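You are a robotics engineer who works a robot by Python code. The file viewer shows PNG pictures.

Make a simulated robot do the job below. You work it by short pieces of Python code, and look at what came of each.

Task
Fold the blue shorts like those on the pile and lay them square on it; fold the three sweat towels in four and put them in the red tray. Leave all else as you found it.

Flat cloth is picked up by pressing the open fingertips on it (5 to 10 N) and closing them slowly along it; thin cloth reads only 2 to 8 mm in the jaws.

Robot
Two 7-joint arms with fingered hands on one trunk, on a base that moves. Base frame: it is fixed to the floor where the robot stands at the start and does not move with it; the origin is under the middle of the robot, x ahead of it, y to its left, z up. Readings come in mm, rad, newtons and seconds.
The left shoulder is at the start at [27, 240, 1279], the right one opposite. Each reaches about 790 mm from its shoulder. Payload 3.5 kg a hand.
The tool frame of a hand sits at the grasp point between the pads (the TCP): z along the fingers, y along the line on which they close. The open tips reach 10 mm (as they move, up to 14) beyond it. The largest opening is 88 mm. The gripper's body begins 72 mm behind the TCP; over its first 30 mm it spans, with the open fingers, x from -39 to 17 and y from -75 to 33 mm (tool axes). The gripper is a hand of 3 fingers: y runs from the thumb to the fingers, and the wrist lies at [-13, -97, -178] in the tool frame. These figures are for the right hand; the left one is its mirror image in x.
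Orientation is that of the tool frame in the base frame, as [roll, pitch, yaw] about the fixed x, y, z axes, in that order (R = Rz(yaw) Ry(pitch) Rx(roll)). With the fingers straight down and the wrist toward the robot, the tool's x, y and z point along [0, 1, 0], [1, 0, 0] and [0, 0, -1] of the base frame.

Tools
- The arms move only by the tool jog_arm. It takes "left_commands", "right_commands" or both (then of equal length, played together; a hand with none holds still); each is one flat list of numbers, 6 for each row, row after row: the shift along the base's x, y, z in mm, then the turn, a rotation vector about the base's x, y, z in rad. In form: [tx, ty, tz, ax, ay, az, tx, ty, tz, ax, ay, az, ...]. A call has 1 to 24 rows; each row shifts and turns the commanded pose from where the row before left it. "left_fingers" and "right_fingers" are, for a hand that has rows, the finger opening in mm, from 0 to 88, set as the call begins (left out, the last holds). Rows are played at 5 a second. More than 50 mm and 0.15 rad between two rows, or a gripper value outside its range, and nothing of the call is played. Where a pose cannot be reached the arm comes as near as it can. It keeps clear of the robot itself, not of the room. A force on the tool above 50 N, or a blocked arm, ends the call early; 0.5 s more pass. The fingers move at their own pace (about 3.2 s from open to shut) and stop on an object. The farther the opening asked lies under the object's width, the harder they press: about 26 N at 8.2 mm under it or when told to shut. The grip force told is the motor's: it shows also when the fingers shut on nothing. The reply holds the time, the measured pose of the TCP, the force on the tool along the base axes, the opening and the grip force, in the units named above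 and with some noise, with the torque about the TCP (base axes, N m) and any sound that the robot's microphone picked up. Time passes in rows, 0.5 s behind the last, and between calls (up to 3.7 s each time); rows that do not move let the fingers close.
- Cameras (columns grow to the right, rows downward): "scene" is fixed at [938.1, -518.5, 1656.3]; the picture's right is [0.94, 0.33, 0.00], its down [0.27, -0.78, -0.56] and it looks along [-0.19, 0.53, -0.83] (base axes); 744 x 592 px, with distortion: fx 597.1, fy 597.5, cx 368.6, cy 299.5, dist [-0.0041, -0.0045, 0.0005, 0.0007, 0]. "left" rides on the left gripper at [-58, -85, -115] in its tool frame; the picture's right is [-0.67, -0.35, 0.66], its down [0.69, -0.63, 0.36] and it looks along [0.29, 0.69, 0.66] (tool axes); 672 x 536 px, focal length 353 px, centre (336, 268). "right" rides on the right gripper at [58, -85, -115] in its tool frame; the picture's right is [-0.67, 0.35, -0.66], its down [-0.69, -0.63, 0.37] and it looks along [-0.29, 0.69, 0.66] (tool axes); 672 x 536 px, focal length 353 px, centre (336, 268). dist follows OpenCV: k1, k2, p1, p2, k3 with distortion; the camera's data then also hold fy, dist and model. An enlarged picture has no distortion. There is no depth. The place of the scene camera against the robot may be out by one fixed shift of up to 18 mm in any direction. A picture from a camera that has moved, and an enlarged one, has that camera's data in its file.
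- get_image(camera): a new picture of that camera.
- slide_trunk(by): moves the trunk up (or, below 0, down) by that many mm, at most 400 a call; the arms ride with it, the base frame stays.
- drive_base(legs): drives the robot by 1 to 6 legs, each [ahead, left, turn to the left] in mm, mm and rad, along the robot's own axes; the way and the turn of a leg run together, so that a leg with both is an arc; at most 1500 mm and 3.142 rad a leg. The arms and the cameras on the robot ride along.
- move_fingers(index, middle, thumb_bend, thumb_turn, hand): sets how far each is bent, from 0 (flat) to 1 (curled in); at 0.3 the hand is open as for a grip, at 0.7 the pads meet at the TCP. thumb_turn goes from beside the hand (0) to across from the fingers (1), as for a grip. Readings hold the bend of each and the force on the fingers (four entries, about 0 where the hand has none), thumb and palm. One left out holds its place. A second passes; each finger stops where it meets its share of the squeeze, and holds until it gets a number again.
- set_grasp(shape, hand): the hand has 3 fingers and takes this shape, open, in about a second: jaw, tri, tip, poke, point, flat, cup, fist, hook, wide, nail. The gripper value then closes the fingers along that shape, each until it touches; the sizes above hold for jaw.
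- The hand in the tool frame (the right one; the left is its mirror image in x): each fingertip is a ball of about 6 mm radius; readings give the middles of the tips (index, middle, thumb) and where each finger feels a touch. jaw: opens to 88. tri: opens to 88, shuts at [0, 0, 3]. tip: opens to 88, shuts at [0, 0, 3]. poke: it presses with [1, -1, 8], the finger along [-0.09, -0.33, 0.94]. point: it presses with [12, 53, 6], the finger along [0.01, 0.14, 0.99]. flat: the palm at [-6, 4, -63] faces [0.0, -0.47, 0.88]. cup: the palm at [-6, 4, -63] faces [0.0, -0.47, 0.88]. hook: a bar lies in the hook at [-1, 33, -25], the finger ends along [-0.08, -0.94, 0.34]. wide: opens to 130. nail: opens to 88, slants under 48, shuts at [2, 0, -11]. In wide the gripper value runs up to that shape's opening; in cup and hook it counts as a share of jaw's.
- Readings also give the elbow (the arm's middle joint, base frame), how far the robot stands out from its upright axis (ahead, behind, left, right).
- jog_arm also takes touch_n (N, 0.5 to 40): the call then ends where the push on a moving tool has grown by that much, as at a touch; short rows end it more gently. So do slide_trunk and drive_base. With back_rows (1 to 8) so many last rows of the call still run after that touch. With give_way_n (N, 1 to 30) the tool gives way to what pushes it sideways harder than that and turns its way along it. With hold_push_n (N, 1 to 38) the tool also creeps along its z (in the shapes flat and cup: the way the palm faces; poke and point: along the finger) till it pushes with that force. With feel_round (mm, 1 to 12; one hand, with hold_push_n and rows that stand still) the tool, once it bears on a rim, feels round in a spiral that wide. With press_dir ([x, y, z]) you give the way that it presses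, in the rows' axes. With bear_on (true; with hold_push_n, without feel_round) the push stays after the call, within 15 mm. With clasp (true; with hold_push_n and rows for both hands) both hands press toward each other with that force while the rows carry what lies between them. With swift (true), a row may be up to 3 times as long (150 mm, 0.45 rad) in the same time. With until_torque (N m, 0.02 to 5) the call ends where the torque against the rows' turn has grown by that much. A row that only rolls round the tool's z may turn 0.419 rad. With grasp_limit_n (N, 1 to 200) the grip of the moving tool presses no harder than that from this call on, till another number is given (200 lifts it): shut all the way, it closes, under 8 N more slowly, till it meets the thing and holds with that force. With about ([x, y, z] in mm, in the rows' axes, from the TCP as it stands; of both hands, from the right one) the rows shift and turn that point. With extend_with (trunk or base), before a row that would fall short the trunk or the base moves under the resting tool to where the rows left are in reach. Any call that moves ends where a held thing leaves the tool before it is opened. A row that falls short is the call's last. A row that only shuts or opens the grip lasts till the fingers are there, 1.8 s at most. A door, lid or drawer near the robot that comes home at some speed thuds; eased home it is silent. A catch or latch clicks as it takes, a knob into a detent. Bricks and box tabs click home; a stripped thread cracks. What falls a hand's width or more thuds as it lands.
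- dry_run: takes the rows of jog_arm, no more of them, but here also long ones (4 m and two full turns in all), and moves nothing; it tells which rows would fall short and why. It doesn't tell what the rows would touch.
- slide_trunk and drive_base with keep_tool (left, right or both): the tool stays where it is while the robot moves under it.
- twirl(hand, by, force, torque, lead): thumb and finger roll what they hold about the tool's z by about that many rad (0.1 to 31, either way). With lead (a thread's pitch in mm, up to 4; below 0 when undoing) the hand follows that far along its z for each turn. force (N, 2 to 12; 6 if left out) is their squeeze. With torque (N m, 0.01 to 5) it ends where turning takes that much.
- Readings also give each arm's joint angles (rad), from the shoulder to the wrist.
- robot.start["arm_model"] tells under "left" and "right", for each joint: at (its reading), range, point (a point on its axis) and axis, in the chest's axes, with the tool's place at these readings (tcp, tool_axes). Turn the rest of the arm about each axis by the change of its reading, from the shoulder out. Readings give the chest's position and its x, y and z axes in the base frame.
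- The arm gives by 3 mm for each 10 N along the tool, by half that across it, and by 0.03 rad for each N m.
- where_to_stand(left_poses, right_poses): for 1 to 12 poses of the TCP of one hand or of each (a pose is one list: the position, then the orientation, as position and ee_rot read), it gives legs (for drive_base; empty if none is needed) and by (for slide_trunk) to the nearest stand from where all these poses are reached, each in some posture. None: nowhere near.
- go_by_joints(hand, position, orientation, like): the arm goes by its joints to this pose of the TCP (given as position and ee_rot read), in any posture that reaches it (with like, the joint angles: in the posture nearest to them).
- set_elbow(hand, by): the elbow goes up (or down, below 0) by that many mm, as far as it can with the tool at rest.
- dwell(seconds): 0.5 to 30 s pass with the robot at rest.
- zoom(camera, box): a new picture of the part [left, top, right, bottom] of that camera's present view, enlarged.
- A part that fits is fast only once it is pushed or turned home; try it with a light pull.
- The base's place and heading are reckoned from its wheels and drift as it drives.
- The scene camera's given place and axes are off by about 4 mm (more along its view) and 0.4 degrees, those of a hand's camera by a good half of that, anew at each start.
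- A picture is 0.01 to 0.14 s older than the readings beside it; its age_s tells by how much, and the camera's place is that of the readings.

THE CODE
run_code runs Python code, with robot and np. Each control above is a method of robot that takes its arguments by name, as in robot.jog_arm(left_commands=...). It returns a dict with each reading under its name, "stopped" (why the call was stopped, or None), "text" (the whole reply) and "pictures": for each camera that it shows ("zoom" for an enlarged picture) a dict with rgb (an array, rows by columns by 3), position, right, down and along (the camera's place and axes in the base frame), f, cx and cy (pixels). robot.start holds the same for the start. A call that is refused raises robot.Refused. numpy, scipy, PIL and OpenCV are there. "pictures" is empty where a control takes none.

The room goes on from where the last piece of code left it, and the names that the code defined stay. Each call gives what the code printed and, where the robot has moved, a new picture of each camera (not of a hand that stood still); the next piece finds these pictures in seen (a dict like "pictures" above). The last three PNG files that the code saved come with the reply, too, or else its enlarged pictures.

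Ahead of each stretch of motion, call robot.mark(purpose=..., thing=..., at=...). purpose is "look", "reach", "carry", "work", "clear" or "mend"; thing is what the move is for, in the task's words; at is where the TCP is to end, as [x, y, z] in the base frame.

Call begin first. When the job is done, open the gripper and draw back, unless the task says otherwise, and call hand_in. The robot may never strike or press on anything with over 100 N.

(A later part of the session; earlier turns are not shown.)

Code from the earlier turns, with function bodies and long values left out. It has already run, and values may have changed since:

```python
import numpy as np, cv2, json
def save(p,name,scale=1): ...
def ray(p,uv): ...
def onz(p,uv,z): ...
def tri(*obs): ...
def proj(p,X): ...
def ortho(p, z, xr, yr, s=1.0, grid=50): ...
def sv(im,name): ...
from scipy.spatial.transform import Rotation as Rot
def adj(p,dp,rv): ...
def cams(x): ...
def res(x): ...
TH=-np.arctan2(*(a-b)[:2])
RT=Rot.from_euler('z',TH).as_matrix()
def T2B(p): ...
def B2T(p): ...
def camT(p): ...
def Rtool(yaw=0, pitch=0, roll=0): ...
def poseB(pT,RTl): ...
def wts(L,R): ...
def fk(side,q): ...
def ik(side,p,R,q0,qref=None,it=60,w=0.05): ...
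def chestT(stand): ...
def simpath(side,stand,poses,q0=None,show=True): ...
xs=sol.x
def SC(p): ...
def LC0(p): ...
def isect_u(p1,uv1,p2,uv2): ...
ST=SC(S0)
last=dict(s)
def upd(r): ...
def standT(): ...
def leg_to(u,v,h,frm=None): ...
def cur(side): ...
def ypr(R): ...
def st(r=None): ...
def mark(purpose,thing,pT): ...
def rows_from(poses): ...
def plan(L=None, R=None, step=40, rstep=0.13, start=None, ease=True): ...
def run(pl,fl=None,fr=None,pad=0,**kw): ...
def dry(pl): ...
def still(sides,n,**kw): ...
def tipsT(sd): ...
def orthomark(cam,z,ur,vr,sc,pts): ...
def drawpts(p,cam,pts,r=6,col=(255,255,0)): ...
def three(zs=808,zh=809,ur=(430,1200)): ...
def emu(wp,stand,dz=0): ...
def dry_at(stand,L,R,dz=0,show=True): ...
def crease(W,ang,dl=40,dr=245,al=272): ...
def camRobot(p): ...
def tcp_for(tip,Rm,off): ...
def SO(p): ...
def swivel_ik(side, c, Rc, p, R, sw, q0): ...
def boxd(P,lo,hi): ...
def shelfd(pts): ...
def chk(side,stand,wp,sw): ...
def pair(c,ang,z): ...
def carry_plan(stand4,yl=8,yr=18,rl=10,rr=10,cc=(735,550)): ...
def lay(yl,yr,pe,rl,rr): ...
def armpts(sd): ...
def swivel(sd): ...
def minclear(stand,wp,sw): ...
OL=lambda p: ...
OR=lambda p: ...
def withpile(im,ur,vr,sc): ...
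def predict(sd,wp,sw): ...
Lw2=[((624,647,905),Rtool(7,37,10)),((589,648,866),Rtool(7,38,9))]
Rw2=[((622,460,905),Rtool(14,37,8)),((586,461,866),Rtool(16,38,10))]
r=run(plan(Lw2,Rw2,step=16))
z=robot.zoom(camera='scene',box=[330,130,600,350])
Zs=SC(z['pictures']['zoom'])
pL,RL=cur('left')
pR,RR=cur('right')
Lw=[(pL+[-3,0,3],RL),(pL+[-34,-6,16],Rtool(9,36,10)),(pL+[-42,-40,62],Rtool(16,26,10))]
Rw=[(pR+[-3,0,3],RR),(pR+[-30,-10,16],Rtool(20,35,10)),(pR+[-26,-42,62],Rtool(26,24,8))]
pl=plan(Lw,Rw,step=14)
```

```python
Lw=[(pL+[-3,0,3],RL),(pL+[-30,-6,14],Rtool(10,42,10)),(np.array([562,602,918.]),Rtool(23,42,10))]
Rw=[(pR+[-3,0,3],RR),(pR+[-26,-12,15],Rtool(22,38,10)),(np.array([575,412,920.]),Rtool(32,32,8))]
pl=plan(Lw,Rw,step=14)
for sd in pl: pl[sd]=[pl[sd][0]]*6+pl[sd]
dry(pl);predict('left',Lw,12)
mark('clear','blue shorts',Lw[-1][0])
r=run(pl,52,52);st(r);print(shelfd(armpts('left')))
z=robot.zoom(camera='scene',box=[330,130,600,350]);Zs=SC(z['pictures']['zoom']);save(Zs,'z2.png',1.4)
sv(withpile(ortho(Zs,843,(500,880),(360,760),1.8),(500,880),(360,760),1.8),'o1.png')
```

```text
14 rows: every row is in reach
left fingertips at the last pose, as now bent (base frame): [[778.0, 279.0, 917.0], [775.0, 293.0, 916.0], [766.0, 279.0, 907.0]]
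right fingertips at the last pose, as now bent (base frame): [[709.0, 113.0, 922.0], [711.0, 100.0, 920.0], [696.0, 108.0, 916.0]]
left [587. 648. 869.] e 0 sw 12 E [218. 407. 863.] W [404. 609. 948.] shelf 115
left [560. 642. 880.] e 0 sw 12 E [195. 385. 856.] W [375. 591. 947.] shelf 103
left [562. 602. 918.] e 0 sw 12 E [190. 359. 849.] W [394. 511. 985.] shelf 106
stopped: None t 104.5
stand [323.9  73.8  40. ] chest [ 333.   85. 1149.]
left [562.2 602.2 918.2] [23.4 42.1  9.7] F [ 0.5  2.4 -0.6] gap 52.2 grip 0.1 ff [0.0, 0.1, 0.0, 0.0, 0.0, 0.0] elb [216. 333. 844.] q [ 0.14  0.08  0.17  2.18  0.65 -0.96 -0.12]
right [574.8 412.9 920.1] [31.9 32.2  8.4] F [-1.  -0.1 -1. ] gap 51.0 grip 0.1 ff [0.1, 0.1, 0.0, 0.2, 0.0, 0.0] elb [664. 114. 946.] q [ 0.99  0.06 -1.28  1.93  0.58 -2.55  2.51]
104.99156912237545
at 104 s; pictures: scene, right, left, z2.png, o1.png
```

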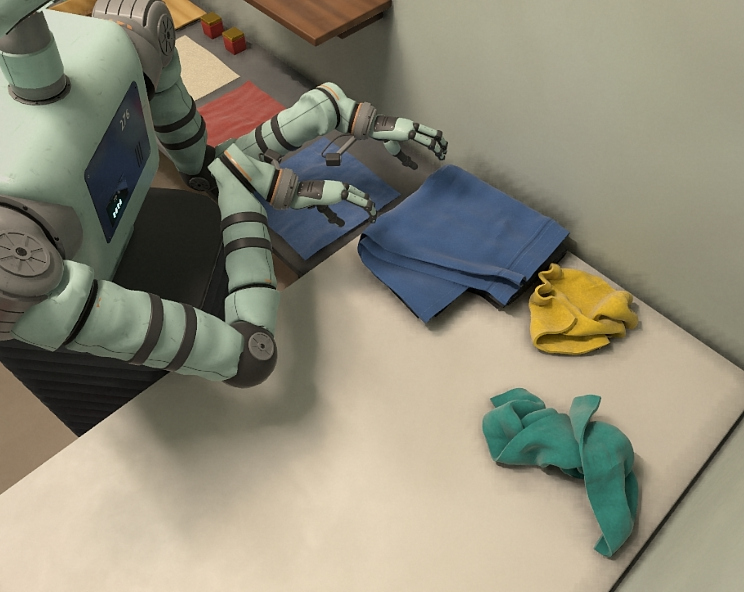

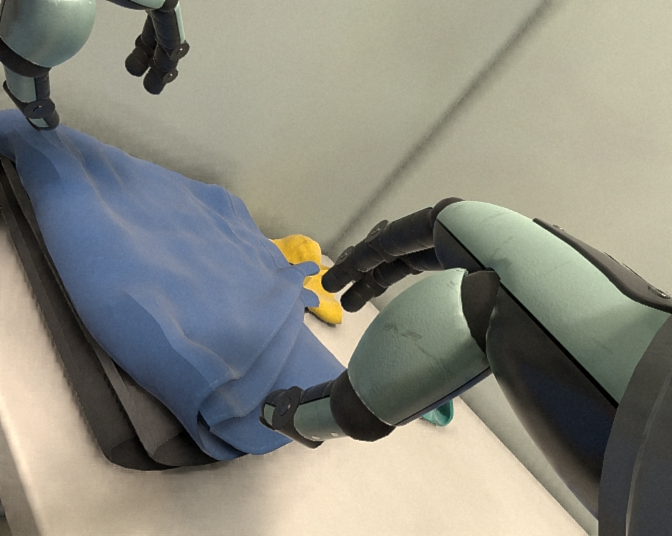

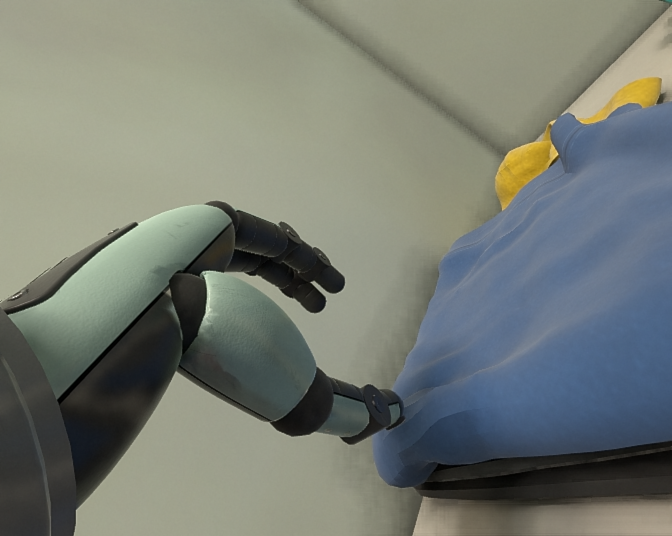

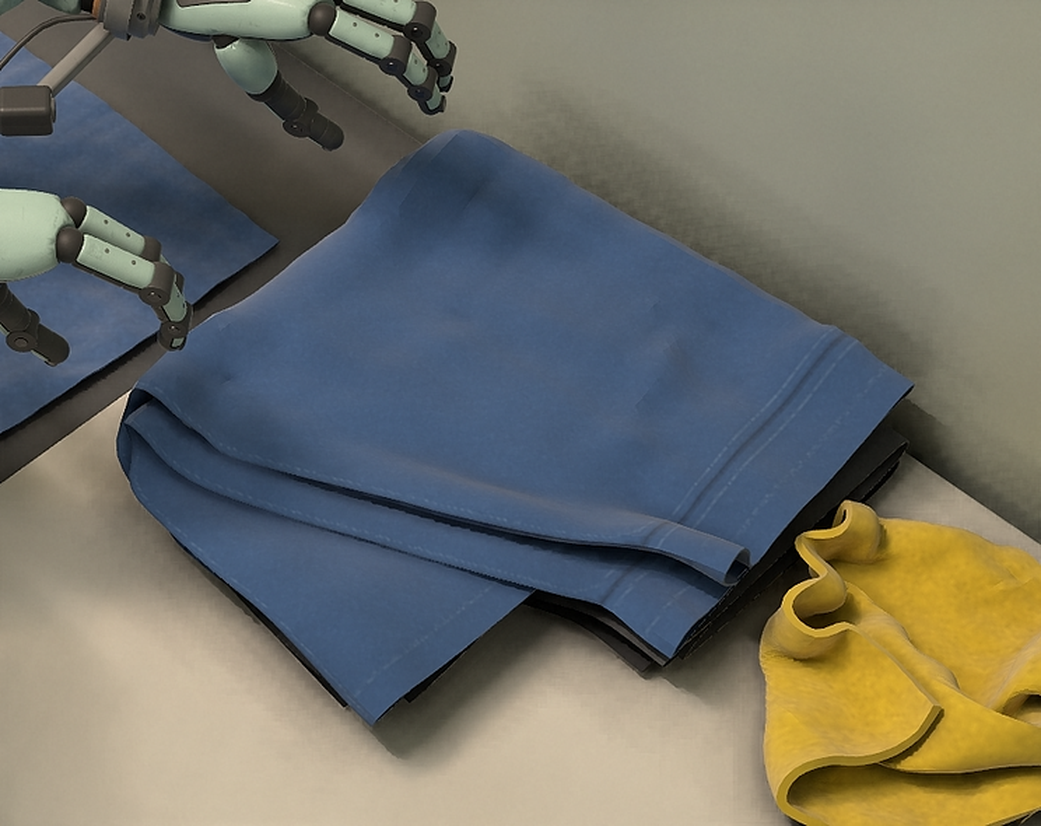

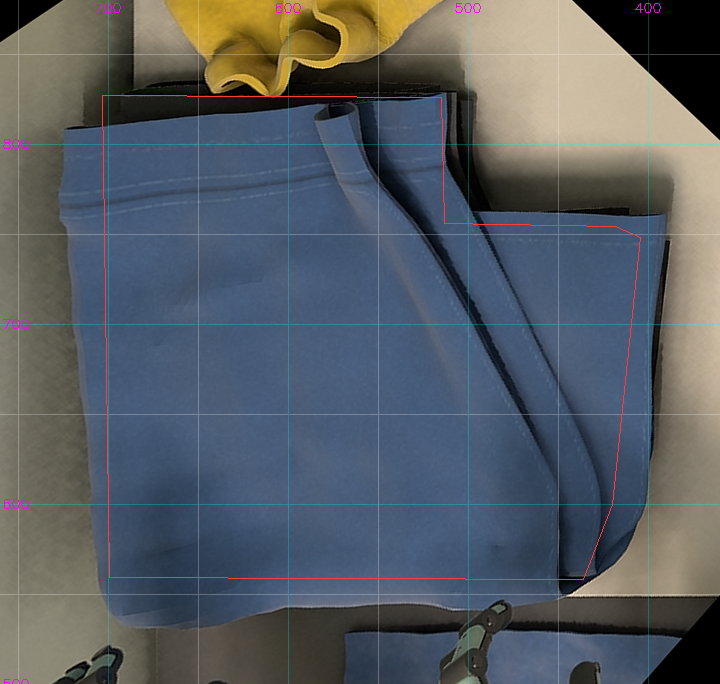

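```python
zl=robot.zoom(camera='left',box=[490,70,672,230]);ZL=camT(zl['pictures']['zoom'])
zr=robot.zoom(camera='right',box=[240,210,380,340]);ZR=camT(zr['pictures']['zoom'])
zs=robot.zoom(camera='scene',box=[480,230,570,310]);ZS=SO(zs['pictures']['zoom'])
save(ZL,'z1.png');save(ZR,'z2.png');save(ZS,'z3.png')
```

```text
at 104 s; pictures: z1.png, z2.png, z3.png
```

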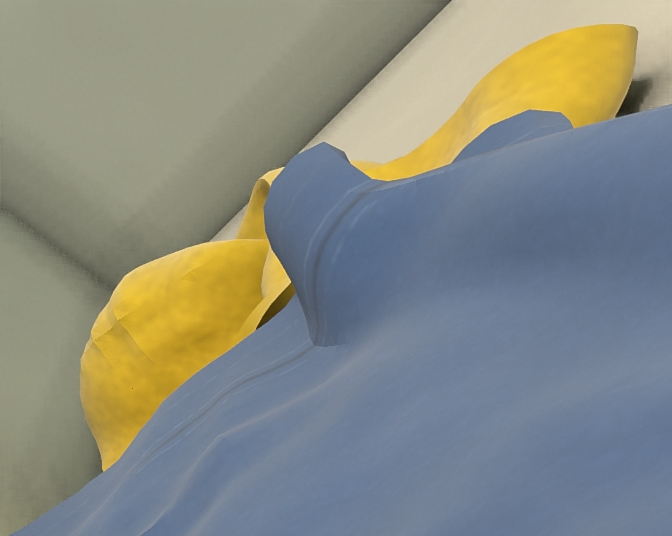

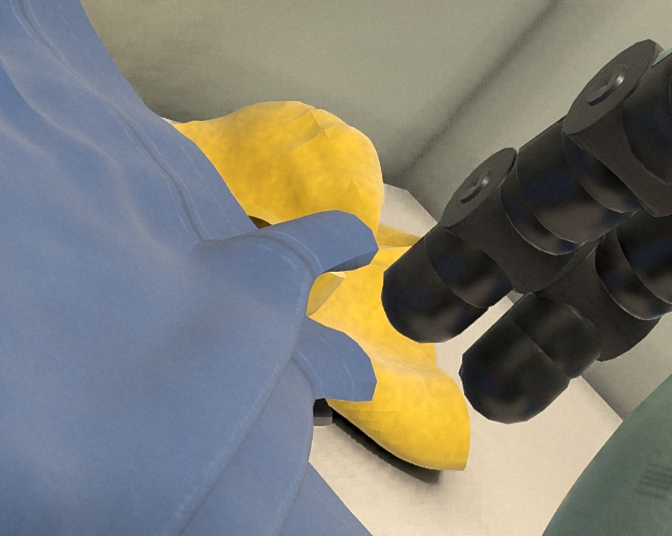

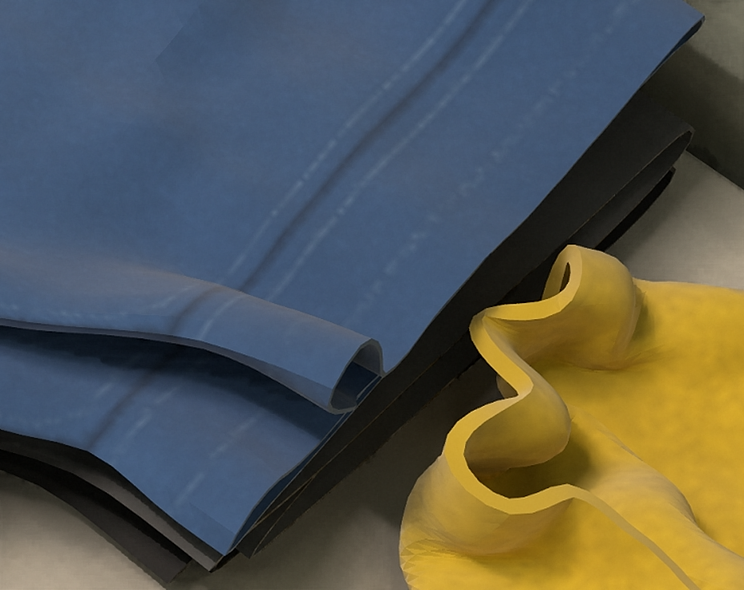

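```python
print('foot',tri((ZL,(316,345)),(ZR,(200,245))))
print('top',tri((ZL,(285,165)),(ZR,(338,210))),tri((ZR,(338,210)),(ZS,(372,338))))
print('tip',tri((ZL,(345,152)),(ZR,(375,258))),tri((ZR,(375,258)),(ZS,(333,408))))
print('seam edge',tri((ZR,(309,275)),(ZS,(172,338))))
print('lower corner',tri((ZR,(372,400)),(ZS,(220,556))))
```

```text
foot (array([798.4, 568.6, 839.1]), [1.6, 1.6])
top (array([801. , 543.5, 875.9]), [1.0, 1.0]) (array([828.2, 557. , 868.1]), [1.4, 1.4])
tip (array([843.9, 542.5, 860.7]), [0.4, 0.4]) (array([833. , 538.6, 864.6]), [0.6, 0.6])
seam edge (array([792.8, 532.9, 858.3]), [0.2, 0.2])
lower corner (array([832. , 508.5, 834.3]), [0.7, 0.7])
at 104 s; pictures: none, as the robot has not moved
```

```python
stand5=(315,-20,90)
tL=emu([((278,480,900),Rtool(90))],stand5)[0];tR=emu([((468,480,900),Rtool(90))],stand5)[0]
print(tL[0],tR[0])
pR,RR=cur('right')
Lw=[((690,600,915),Rtool(18,28,6)),((790,594,885),Rtool(14,17,3)),((806,588,853),Rtool(14,15,2)),((806,550,851),Rtool(14,15,0)),((806,505,849),Rtool(14,15,0))]
Rw=[((670,360,915),Rtool(36,20,4)),((765,300,905),Rtool(39,6,1)),((790,287,902),Rtool(40,2)),((800,281,900),Rtool(40,1)),tR]
pl=plan(Lw,Rw,step=19);dry(pl);predict('left',Lw,12)
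```

```text
[683.17553328 423.5334237  900.        ] [805.29929027 277.98003839 900.        ]
20 rows: every row is in reach
left fingertips at the last pose, as now bent (base frame): [[976.0, 74.0, 854.0], [980.0, 89.0, 854.0], [916.0, 93.0, 837.0]]
right fingertips at the last pose, as now bent (base frame): [[875.0, -104.0, 897.0], [878.0, -118.0, 897.0], [812.0, -124.0, 898.0]]
left [690 600 915] e 0 sw 12 E [310. 424. 886.] W [ 531.  542. 1027.] shelf 153
left [790 594 885] e 0 sw 12 E [400. 442. 948.] W [ 649.  562. 1027.] shelf 159
left [806 588 853] e 0 sw 12 E [413. 438. 957.] W [ 669.  561. 1000.] shelf 162
left [806 550 851] e 0 sw 12 E [406. 423. 942.] W [667. 529. 998.] shelf 176
left [806 505 849] e 0 sw 12 E [401. 402. 926.] W [667. 484. 996.] shelf 193
at 104 s; pictures: scene
```

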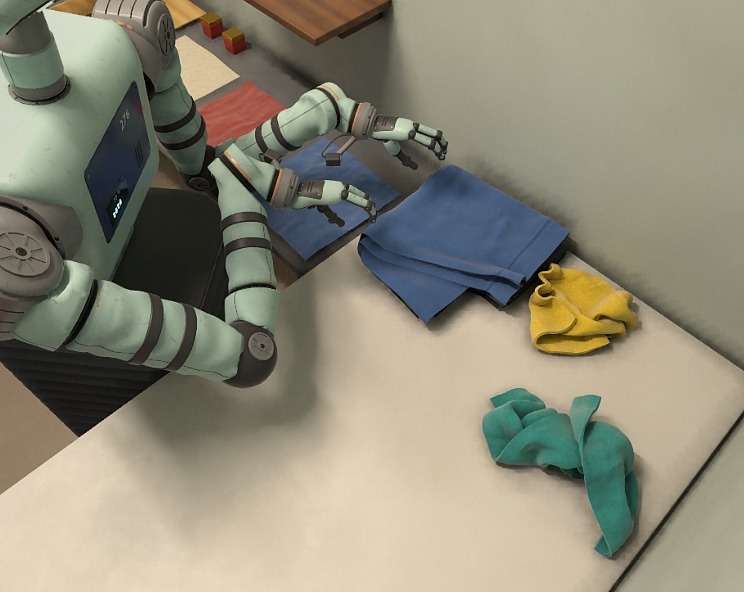

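```python
mark('work','blue shorts',Lw[-1][0])
r=run(pl,12,50);st(r)
zs=robot.zoom(camera='scene',box=[400,190,600,350]);save(zs['pictures']['zoom'],'z3.png',1.4)
```

```text
stopped: None t 109.6
stand [323.9  73.8  40. ] chest [ 336.   85. 1148.]
left [805.6 504.5 848.7] [13.7 15.   0.1] F [-0.2 -0.5  0.5] gap 11.3 grip 0.0 ff [0.0, 0.0, 0.1, 0.0, 0.0, 0.0] elb [382. 457. 945.] q [ 0.89  0.23 -0.47  1.31  0.66 -1.12  0.55]
right [806.3 278.  899.8] [40.3  0.1 -0. ] F [-1.8 -0.1 -0.8] gap 49.6 grip 0.0 ff [0.0, 0.0, 0.1, 0.1, 0.0, 0.0] elb [ 811.  -71. 1040.] q [ 0.97  0.91 -0.86  2.09  1.2  -1.82  1.76]
at 110 s; pictures: scene, right, left, z3.png
```

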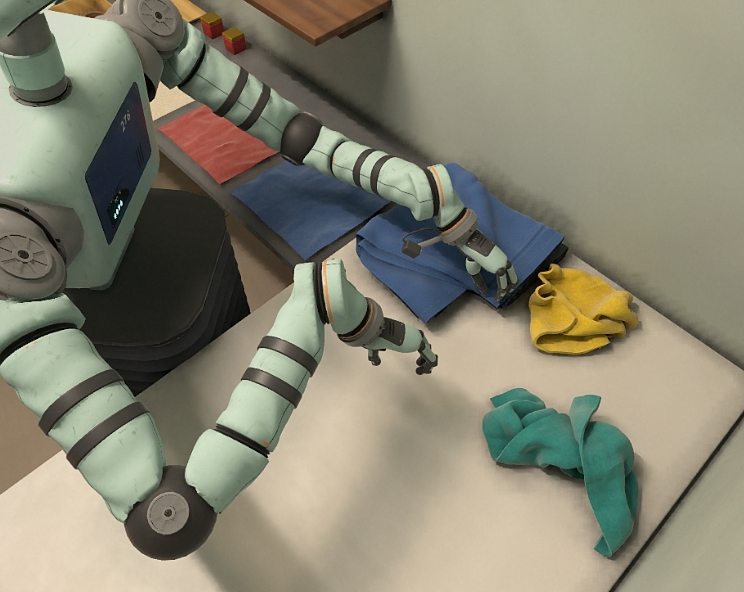

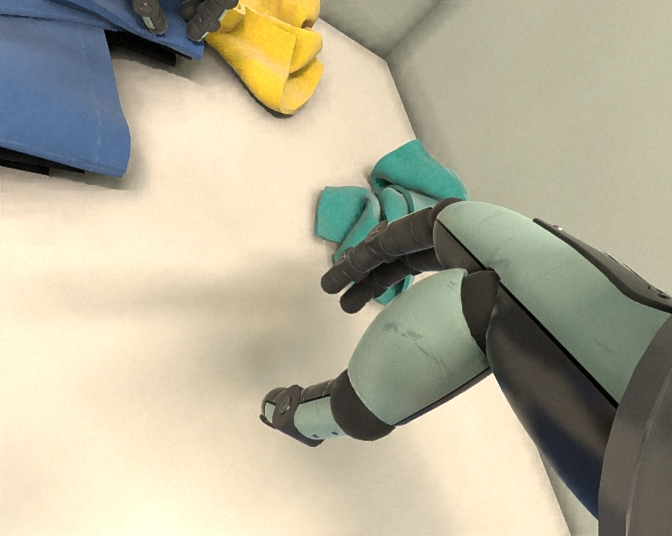

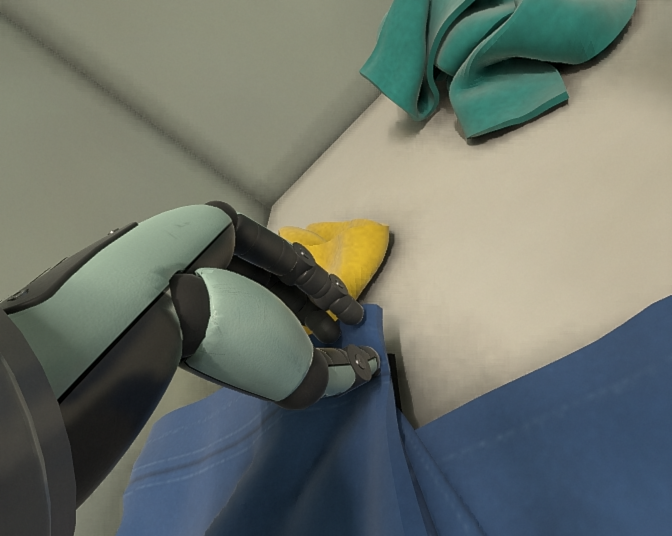

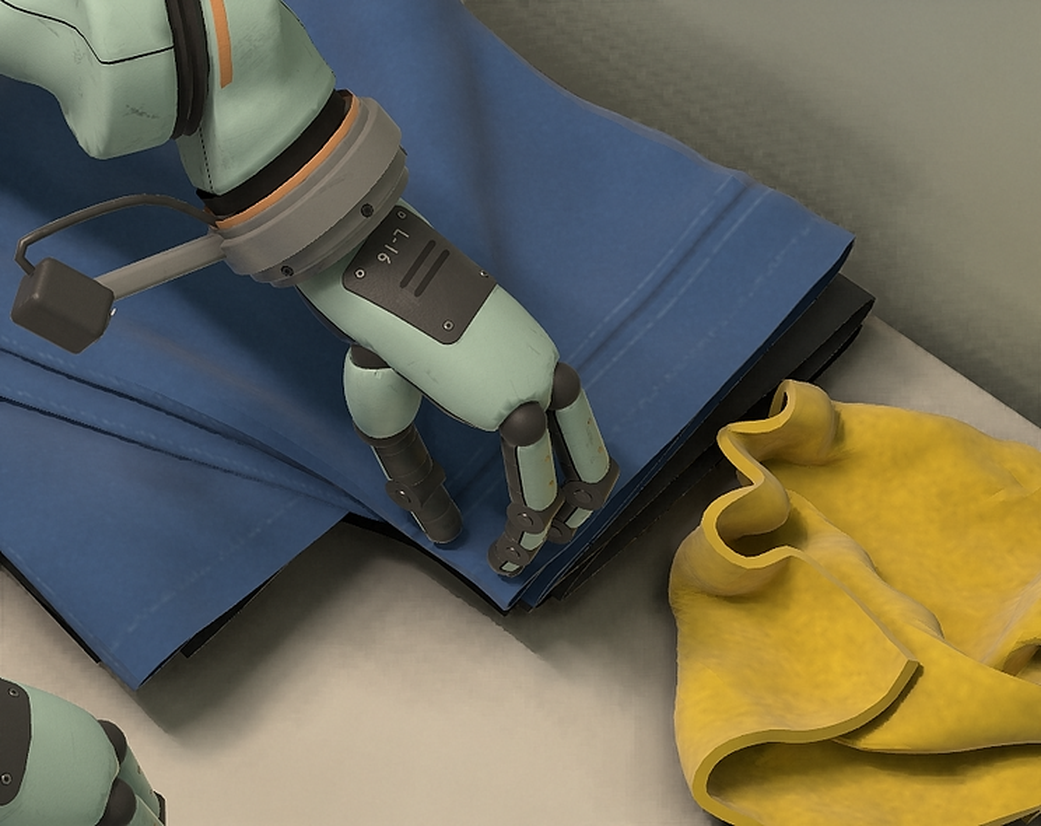

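```python
pl=plan([((800,496,880),Rtool(16,13)),tL],None,step=32)
mark('reach','blue sweat towel',(278,480,800))
r=run(pl,50);st(r)
r=robot.slide_trunk(by=65);st(r);print(swivel('left'),shelfd(armpts('left')))
# sweep check of the left arm against the shelf during the turn
u0,v0,h0=standT();pts=armpts('left');dm=[]
for f in np.linspace(0,1,11):
    Rz=Rot.from_euler('z',f*(90-h0),degrees=True).as_matrix();c=np.array([u0+f*(315-u0),v0+f*(-20-v0),0])
    dm.append(round(shelfd((Rz@(pts-[u0,v0,0]).T).T+c)))
print(dm)
zs=robot.zoom(camera='scene',box=[330,130,600,350]);Zs=SC(zs['pictures']['zoom'])
if min(dm)>85:
    r=robot.drive_base(legs=[leg_to(*stand5)]);st(r)
```

```text
stopped: None t 111.4
stand [323.9  73.8  40. ] chest [ 335.   84. 1148.]
left [683.  424.3 900.4] [40.1  0.3 -0.2] F [ 0.7  0.4 -0.3] gap 50.5 grip 0.1 ff [0.0, 0.0, 0.0, 0.0, 0.1, 0.1] elb [367. 445. 925.] q [ 0.81  0.22 -0.57  1.9   0.95 -2.31  1.67]
right [806.2 278.  899.8] [40.3  0.1 -0. ] F [-0.6 -0.6 -1.6] gap 49.6 grip 0.1 ff [0.0, 0.1, 0.0, 0.0, 0.0, 0.0] elb [ 810.  -72. 1040.] q [ 0.97  0.91 -0.86  2.08  1.2  -1.82  1.76]
stopped: None t 112.8
stand [323.8  73.8  40. ] chest [ 320.   71. 1214.]
left [682.7 423.9 964.2] [40.   0.1 -0.1] F [ 0.5  0.5 -0.1] gap 50.5 grip 0.1 ff [0.0, 0.1, 0.0, 0.1, 0.0, 0.1] elb [ 356.  444. 1006.] q [ 0.79  0.24 -0.6   1.82  0.94 -2.2   1.62]
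right [805.9 277.8 963.2] [40.3 -0.   0. ] F [-1.2  0.4 -0.1] gap 49.6 grip 0.0 ff [0.0, 0.1, 0.1, 0.0, 0.0, 0.1] elb [ 792.  -75. 1104.] q [ 0.92  0.86 -0.86  1.99  1.18 -1.77  1.68]
34.74139011300011 124.61413931344043
[125, 129, 137, 145, 153, 157, 160, 161, 163, 171, 183]
stopped: None t 115.5
stand [313.8 -19.   88.2] chest [ 314.  -20. 1214.]
left [291.8 485.2 964.6] [88.3  0.   0. ] F [ 1.  -0.5 -0.5] gap 50.5 grip 0.1 ff [0.1, 0.0, 0.0, 0.0, 0.0, 0.0] elb [  61.  254. 1006.] q [ 0.8   0.23 -0.6   1.82  0.94 -2.2   1.62]
right [482.8 479.8 963.8] [88.7 -0.   0. ] F [-1.   0.2  0.3] gap 49.6 grip 0.0 ff [0.0, 0.0, 0.0, 0.0, 0.1, 0.0] elb [ 738.  235. 1104.] q [ 0.92  0.86 -0.86  2.    1.18 -1.78  1.68]
at 116 s; pictures: scene, right, left, 162_zoom.png
```

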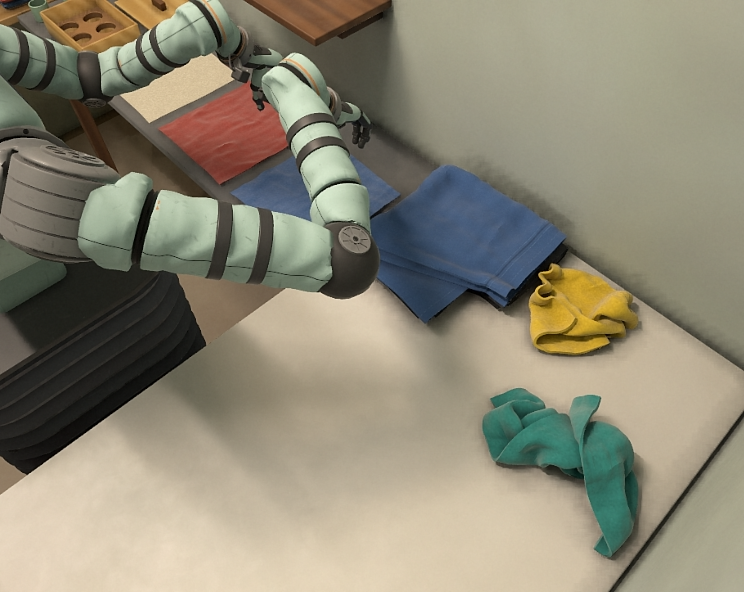

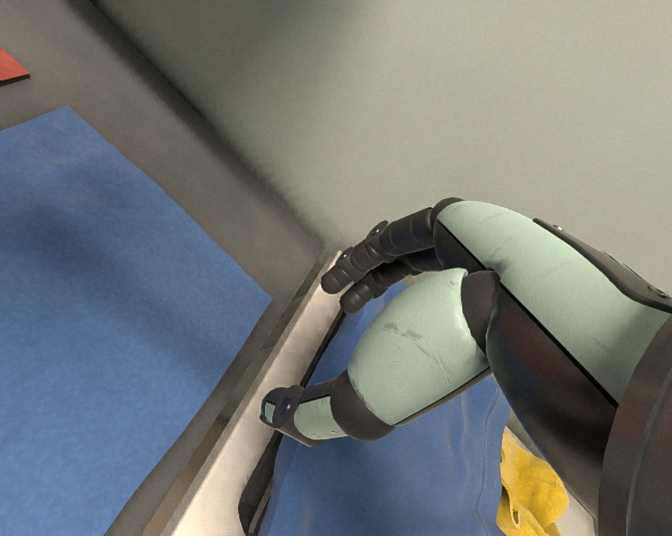

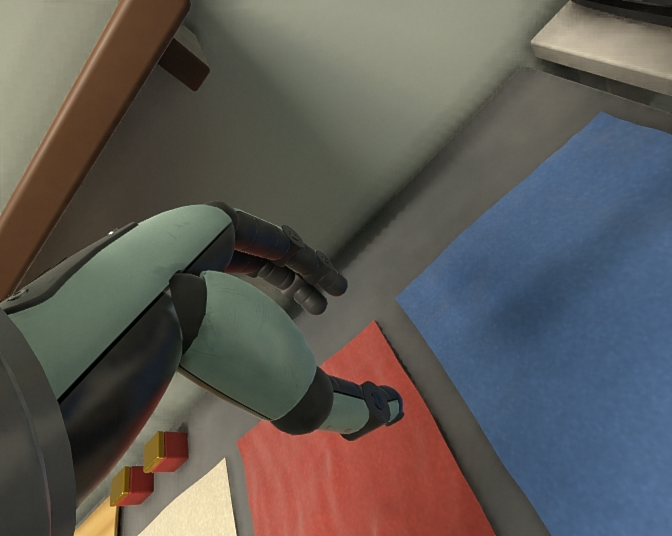

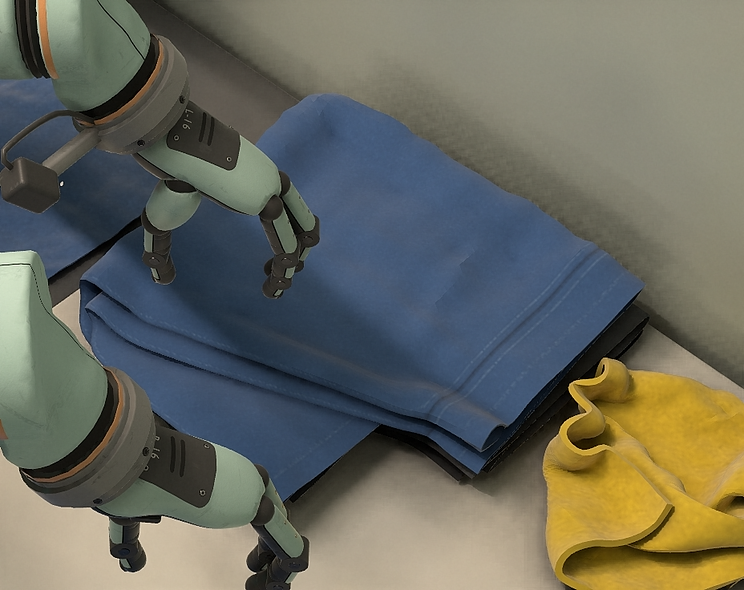

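```python
Rx,Lx=camT(seen['right']),camT(seen['left'])
for n,a,b in[('blue FR',(272,299),(602,112.5)),('blue FL',(68,106),(396,299)),('red FR',(29,74),(375,320))]:print(n,tri((Rx,a),(Lx,b)))
TW={'blue':[(306.5,259.5),(400.5,195.5),(324,138),(231.5,193)],'red':[(221.5,184),(313.5,130.5),(250,81),(159,129)],'beige':[(150,122.5),(240.5,77),(185.5,35),(98,76)]}
for k,c in TW.items():print(k,[onz(ST,uv,790)[:2].round(1).tolist() for uv in c])
sv(np.hstack([ortho(c_,788,(150,560),(320,740),1.6) for c_ in(Lx,Rx)]),'o1.png')
```

```text
blue FR (array([510. , 606. , 781.1]), [0.8, 0.8])
blue FL (array([269.3, 611.6, 787.2]), [0.2, 0.2])
red FR (array([239.2, 607.1, 791.4]), [0.8, 0.8])
blue [[491.3, 358.3], [496.4, 603.8], [258.2, 605.6], [254.2, 358.8]]
red [[219.1, 359.1], [223.5, 605.0], [-16.7, 611.0], [-17.5, 358.8]]
beige [[-50.5, 356.1], [-45.0, 603.9], [-285.5, 607.2], [-285.7, 357.0]]
at 116 s; pictures: o1.png
```

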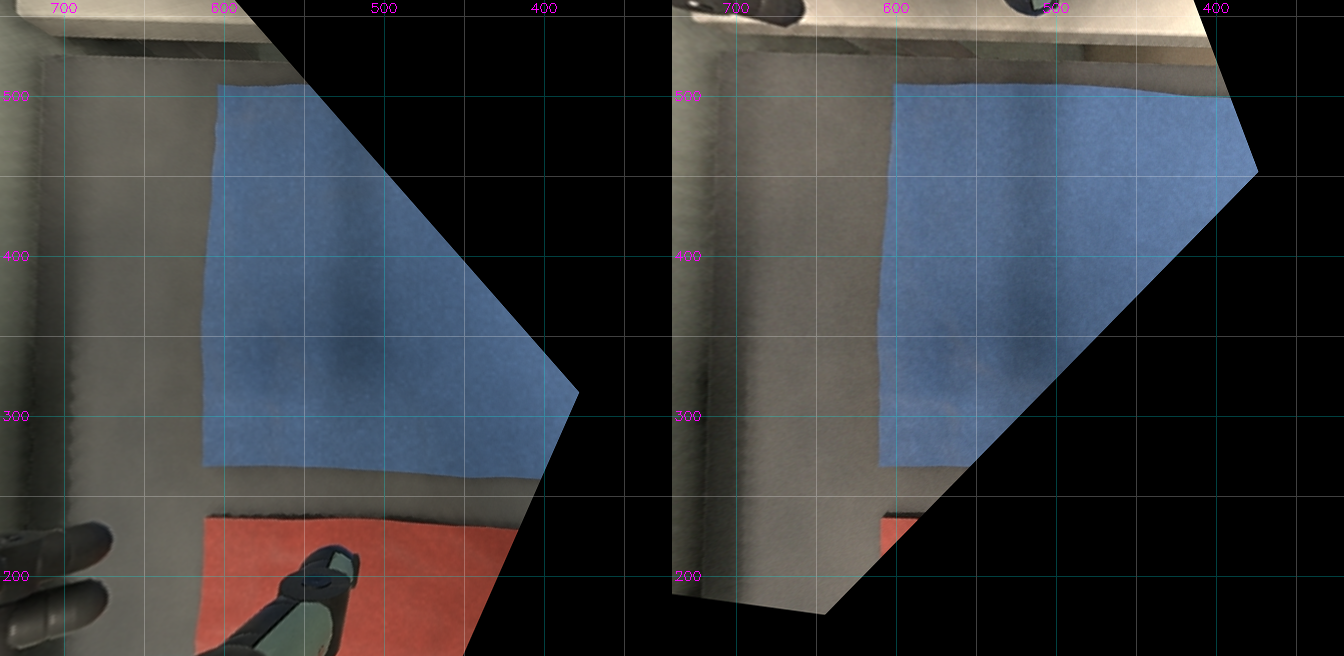

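```python
RT0=RT.copy();TT=np.zeros(3)
def T2B(p): return RT@np.asarray(p,float)+TT
def B2T(p): return RT.T@(np.asarray(p,float)-TT)
def camT(p):
    q=dict(p);q['position']=B2T(p['position'])
    for k in('right','down','along'):q[k]=RT.T@np.array(p[k],float)
    return q
def SC(p):
    q=adj(p,xs[0:3],xs[3:6])
    for k in('position','right','down','along'):q[k]=RT0.T@np.array(q[k],float)
    q['position']=q['position']-[0,0,3]
    return q
def st(r=None):
    if r is not None: upd(r);print('stopped:',r['stopped'],'t',r.get('t'))
    print('stand',np.round(standT(),1),'chest z',last['chest position'][2])
    for sd in('left','right'):
        p,R=cur(sd)
        print(sd,p.round(1),ypr(R),'F',(RT.T@np.array(last[sd+'_ft_force'])).round(1),'gap',last[sd+'_finger_gap'],'grip',last[sd+'_grip_force'],'elb',B2T(last[sd+'_elbow']).round(),'q',np.round(last[sd+'_joint angles'],2))
def refit(seen_pt,world_pt,ddeg):
    # a world point is seen at seen_pt in the present frame; world directions appear turned by ddeg
    global RT,TT,TH
    pb=T2B([*seen_pt,0]);TH=TH+np.radians(ddeg);RT=Rot.from_euler('z',TH).as_matrix();TT=pb-RT@np.array([*world_pt,0.]);TT[2]=0
refit((388,607.2),(377.3,604.7),-1.5)
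st()
print(onz(camT(seen['right']),(272,299),787).round(1),onz(camT(seen['left']),(396,299),787).round(1))
Ry=Rtool(89.3)
pl=plan([((281,482,840),Ry),((281,482,798),Ry)],[((469,481,840),Ry),((469,481,798),Ry)],step=36);dry(pl)
mark('reach','blue sweat towel',(281,482,792))
r=run(pl);st(r)
r=still(['left','right'],6,hold_push_n=7);st(r)
```

```text
stand [319.5 -23.2  89.7] chest z 1214.2
left [284.3 480.2 964.6] [89.8  0.   0. ] F [ 1.  -0.5 -0.5] gap 50.5 grip 0.1 elb [  59.  243. 1006.] q [ 0.8   0.23 -0.6   1.82  0.94 -2.2   1.62]
right [475.4 479.8 963.8] [90.2 -0.   0. ] F [-1.   0.1  0.3] gap 49.6 grip 0.0 elb [ 736.  242. 1104.] q [ 0.92  0.86 -0.86  2.    1.18 -1.78  1.68]
[497.5 601.6 787. ] [258.4 606.4 787. ]
6 rows: every row is in reach
left fingertips at the last pose, as now bent (base frame): [[496.0, 328.0, 795.0], [483.0, 335.0, 796.0], [462.0, 275.0, 796.0]]
right fingertips at the last pose, as now bent (base frame): [[653.0, 243.0, 796.0], [665.0, 236.0, 796.0], [626.0, 185.0, 796.0]]
stopped: None t 117.1
stand [319.5 -23.1  89.6] chest z 1214.0
left [280.7 481.4 797.9] [89.4 -0.1  0.2] F [ 0.8  0.3 -0.5] gap 50.5 grip 0.1 elb [ 35. 213. 982.] q [ 0.68  0.3  -0.88  1.51  0.55 -1.54  1.5 ]
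right [468.7 479.6 798.2] [89.6 -0.1  0. ] F [-0.2  0.2  1.2] gap 49.6 grip 0.0 elb [ 706.  210. 1030.] q [ 0.72  0.68 -1.02  1.68  0.69 -1.36  1.56]
stopped: None t 118.8
stand [319.5 -23.1  89.6] chest z 1214.1
left [280.2 481.5 790.5] [89.5  0.   0.2] F [-1.2  1.   5. ] gap 49.6 grip 0.1 elb [ 37. 211. 982.] q [ 0.68  0.3  -0.89  1.48  0.53 -1.5   1.49]
right [468.2 479.9 790.7] [89.4  0.4  0. ] F [0.1 0.2 7.1] gap 49.9 grip 0.0 elb [ 703.  209. 1026.] q [ 0.71  0.67 -1.03  1.65  0.65 -1.33  1.56]
at 119 s; pictures: scene, right, left
```

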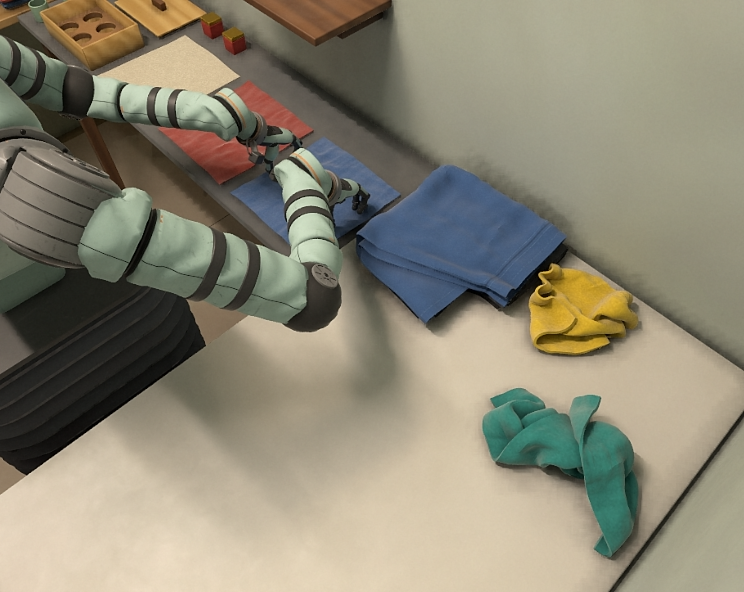

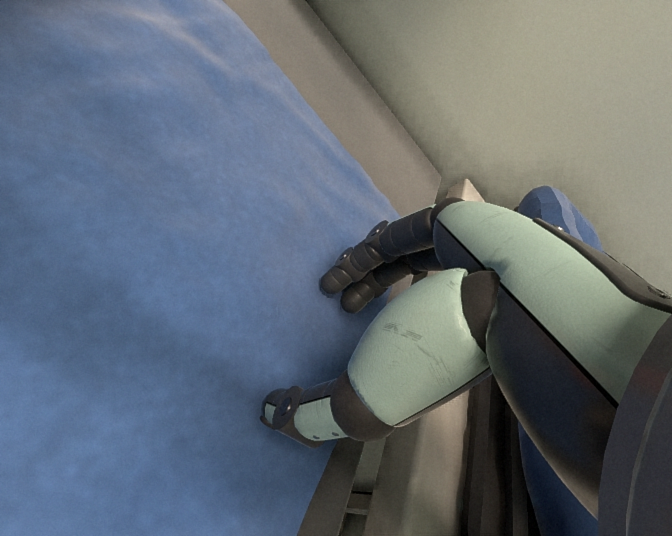

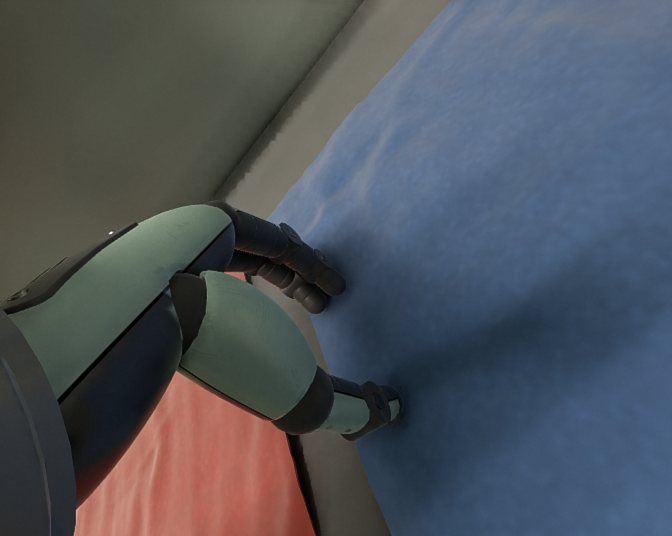

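```python
r=still(['left','right'],10,hold_push_n=7,left_fingers=0,right_fingers=0);st(r)
uL,uR=281.5,467.5
Lw=[((uL,484,850),Rtool(89.5,5)),((uL,522,915),Rtool(89.5,28))]
Rw=[((uR,483,850),Rtool(89.5,5)),((uR,521,915),Rtool(89.5,28))]
L2_=[((uL,500,884),Rtool(89.5,32)),((uL,450,840),Rtool(89.5,36)),((uL,412,808),Rtool(89.5,38))]
R2_=[((uR,499,884),Rtool(89.5,32)),((uR,449,840),Rtool(89.5,36)),((uR,411,808),Rtool(89.5,38))]
dry(plan(Lw+L2_,Rw+R2_,step=22))
mark('work','blue sweat towel',Lw[-1][0])
r=run(plan(Lw,Rw,step=22));st(r)
zs=robot.zoom(camera='scene',box=[210,90,430,270]);save(zs['pictures']['zoom'],'z3.png',1.4)
```

```text
stopped: stopped in row 1 (right hand): the held thing left the tool; the commanded pose is now the measured one t 121.2
stand [319.5 -23.1  89.6] chest z 1214.0
left [280.5 481.  791.5] [89.4  0.   0.1] F [-0.   0.7  1.5] gap 25.8 grip 0.1 elb [ 37. 211. 981.] q [ 0.68  0.3  -0.88  1.49  0.53 -1.51  1.49]
right [468.6 480.2 790.3] [89.4  0.3 -0. ] F [-0.4  0.7  4.8] gap 8.1 grip 0.1 elb [ 703.  209. 1026.] q [ 0.71  0.67 -1.03  1.65  0.66 -1.33  1.56]
15 rows: every row is in reach
left fingertips at the last pose, as now bent (base frame): [[453.0, 245.0, 807.0], [450.0, 271.0, 823.0], [438.0, 228.0, 791.0]]
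right fingertips at the last pose, as now bent (base frame): [[606.0, 159.0, 806.0], [623.0, 160.0, 812.0], [607.0, 148.0, 800.0]]
stopped: None t 123.2
stand [319.5 -23.1  89.6] chest z 1213.9
left [282.  522.1 914.5] [89.6 27.9  0. ] F [ 0.   1.6 -0.9] gap 0.0 grip 2.7 elb [ 15. 219. 992.] q [ 0.7   0.38 -0.91  1.76  0.15 -1.53  1.65]
right [467.4 520.8 913.7] [89.2 27.9  0.2] F [-0.3 -1.5 -0.4] gap 0.0 grip 2.8 elb [ 724.  202. 1037.] q [ 0.69  0.75 -0.96  1.92  0.24 -1.4   1.74]
at 124 s; pictures: scene, right, left, z3.png
```

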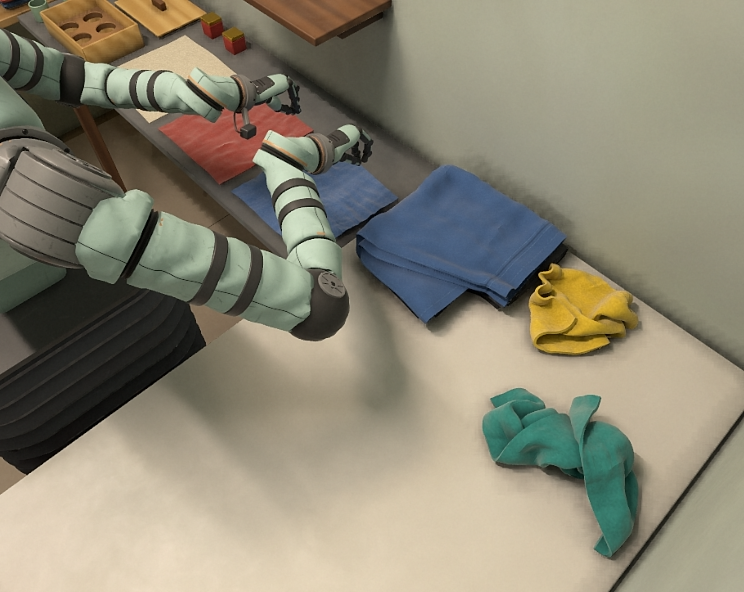

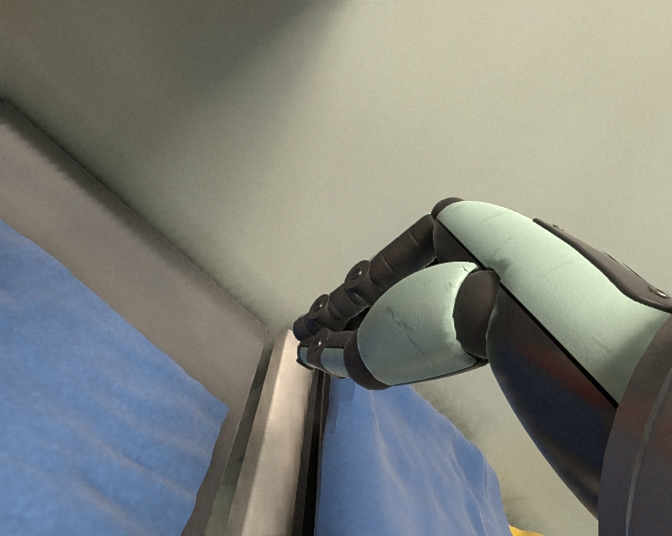

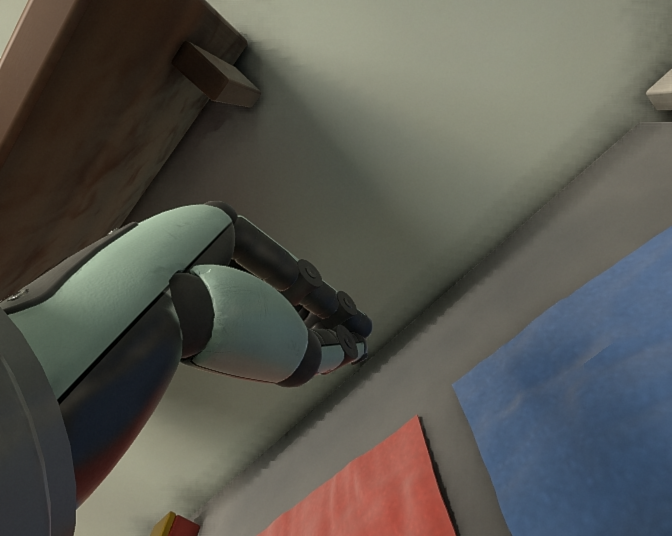

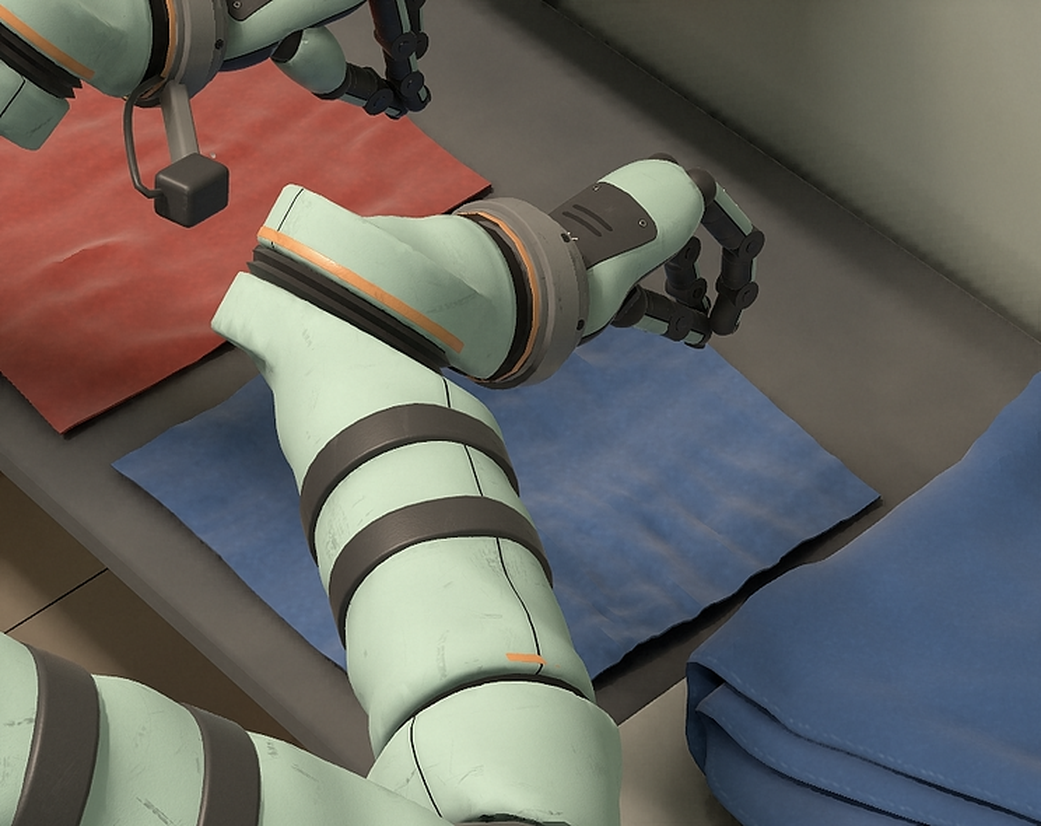

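```python
Zs=SC(zs['pictures']['zoom'])
sv(np.hstack([ortho(Zs,787,(200,540),(320,660),1.8),ortho(camT(seen['left']),787,(200,540),(480,660),1.8),ortho(camT(seen['right']),787,(200,540),(480,660),1.8)]),'o1.png')
for uv in[(110,466),(881,499),(590,680)]:print(onz(Zs,(uv[0]/1.4,uv[1]/1.4),787).round(1))
print(onz(camT(seen['left']),(452,384),787).round(1),onz(camT(seen['right']),(229,406),787).round(1))
```

```text
[249.1 359.8 787. ]
[499.6 594.9 787. ]
[489.  432.1 787. ]
[262.7 606.2 787. ] [500.5 590.9 787. ]
at 124 s; pictures: o1.png
```

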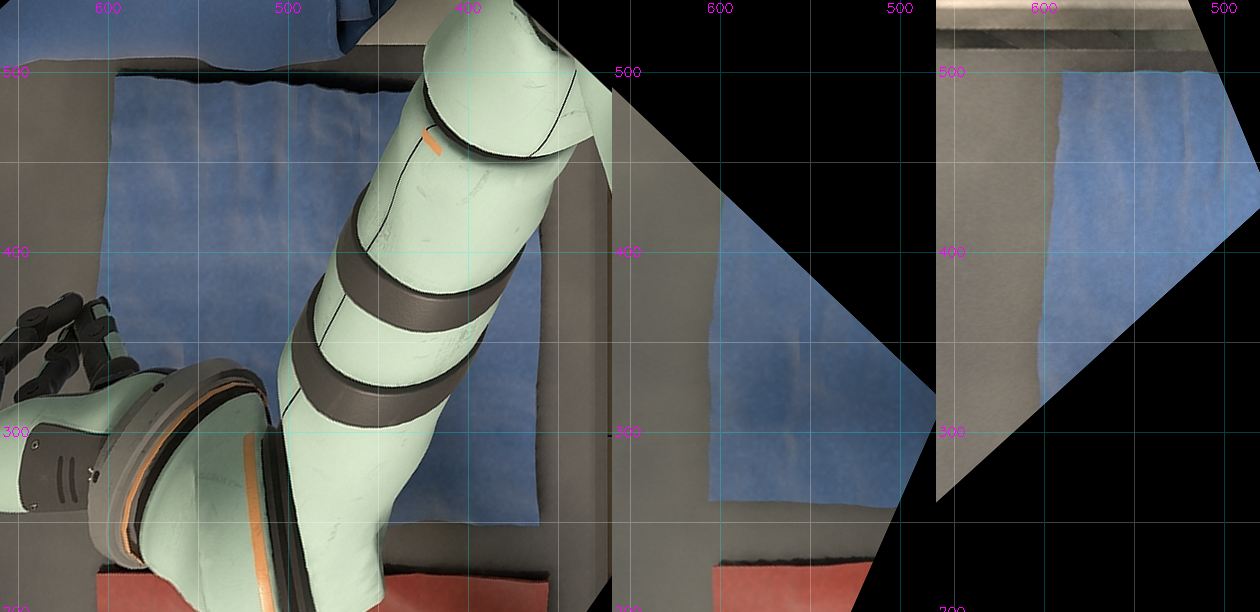

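```python
Ry=Rtool(87.4)
pl=plan([((281,484,840),Ry),((281,482,795),Ry)],[((468.5,475,840),Ry),((468.5,473,795),Ry)],step=15)
mark('mend','blue sweat towel',(281,482,791))
r=run(pl,56,56);st(r)
r=still(['left','right'],5,hold_push_n=8);st(r)
r=still(['left','right'],11,hold_push_n=8,left_fingers=0,right_fingers=0);st(r)
for sd in('left','right'):print(last[sd+'_fingertips'],last[sd+'_finger forces'])
```

```text
stopped: None t 127.2
stand [319.5 -23.1  89.6] chest z 1214.0
left [280.7 482.6 794.2] [87.5  0.1  0. ] F [0.9 0.5 0.8] gap 57.4 grip 0.0 elb [ 34. 211. 982.] q [ 0.67  0.31 -0.88  1.5   0.54 -1.49  1.45]
right [468.9 473.  794.2] [87.7  0.1 -0.1] F [-0.1 -0.6  0.1] gap 57.7 grip 0.0 elb [ 703.  202. 1019.] q [ 0.67  0.66 -0.99  1.69  0.66 -1.4   1.59]
stopped: None t 128.7
stand [319.5 -23.1  89.6] chest z 1214.1
left [280.1 482.7 790.2] [87.5  0.5  0. ] F [-0.4  0.7  8. ] gap 53.6 grip 0.0 elb [ 35. 210. 981.] q [ 0.67  0.3  -0.88  1.48  0.52 -1.46  1.45]
right [468.8 473.1 790.7] [87.7  0.4 -0.2] F [-0.  -0.8  8.2] gap 55.1 grip 0.0 elb [ 701.  201. 1018.] q [ 0.67  0.65 -0.99  1.67  0.64 -1.38  1.58]
stopped: None t 133.3
stand [319.5 -23.2  89.7] chest z 1214.1
left [281.2 483.1 791. ] [87.5  0.3 -0.2] F [1.6 2.7 9. ] gap 3.2 grip 26.1 elb [ 35. 210. 981.] q [ 0.67  0.3  -0.88  1.48  0.53 -1.46  1.44]
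right [468.8 473.5 791.2] [87.6  0.2  0. ] F [-0.2  0.7  7.8] gap 1.4 grip 25.7 elb [ 701.  201. 1018.] q [ 0.67  0.65 -0.99  1.67  0.65 -1.38  1.58]
[[-5.6, 6.9, 4.9], [9.4, 6.3, 1.3], [-1.7, -1.0, 0.1]] [0.0, 0.1, 0.0, 0.1, 0.0, 0.0]
[[4.8, -2.1, 1.3], [-9.2, 3.3, -0.7], [0.4, -11.4, 1.6]] [0.1, 0.0, 0.1, 0.0, 0.0, 0.1]
at 133 s; pictures: scene, right, left
```

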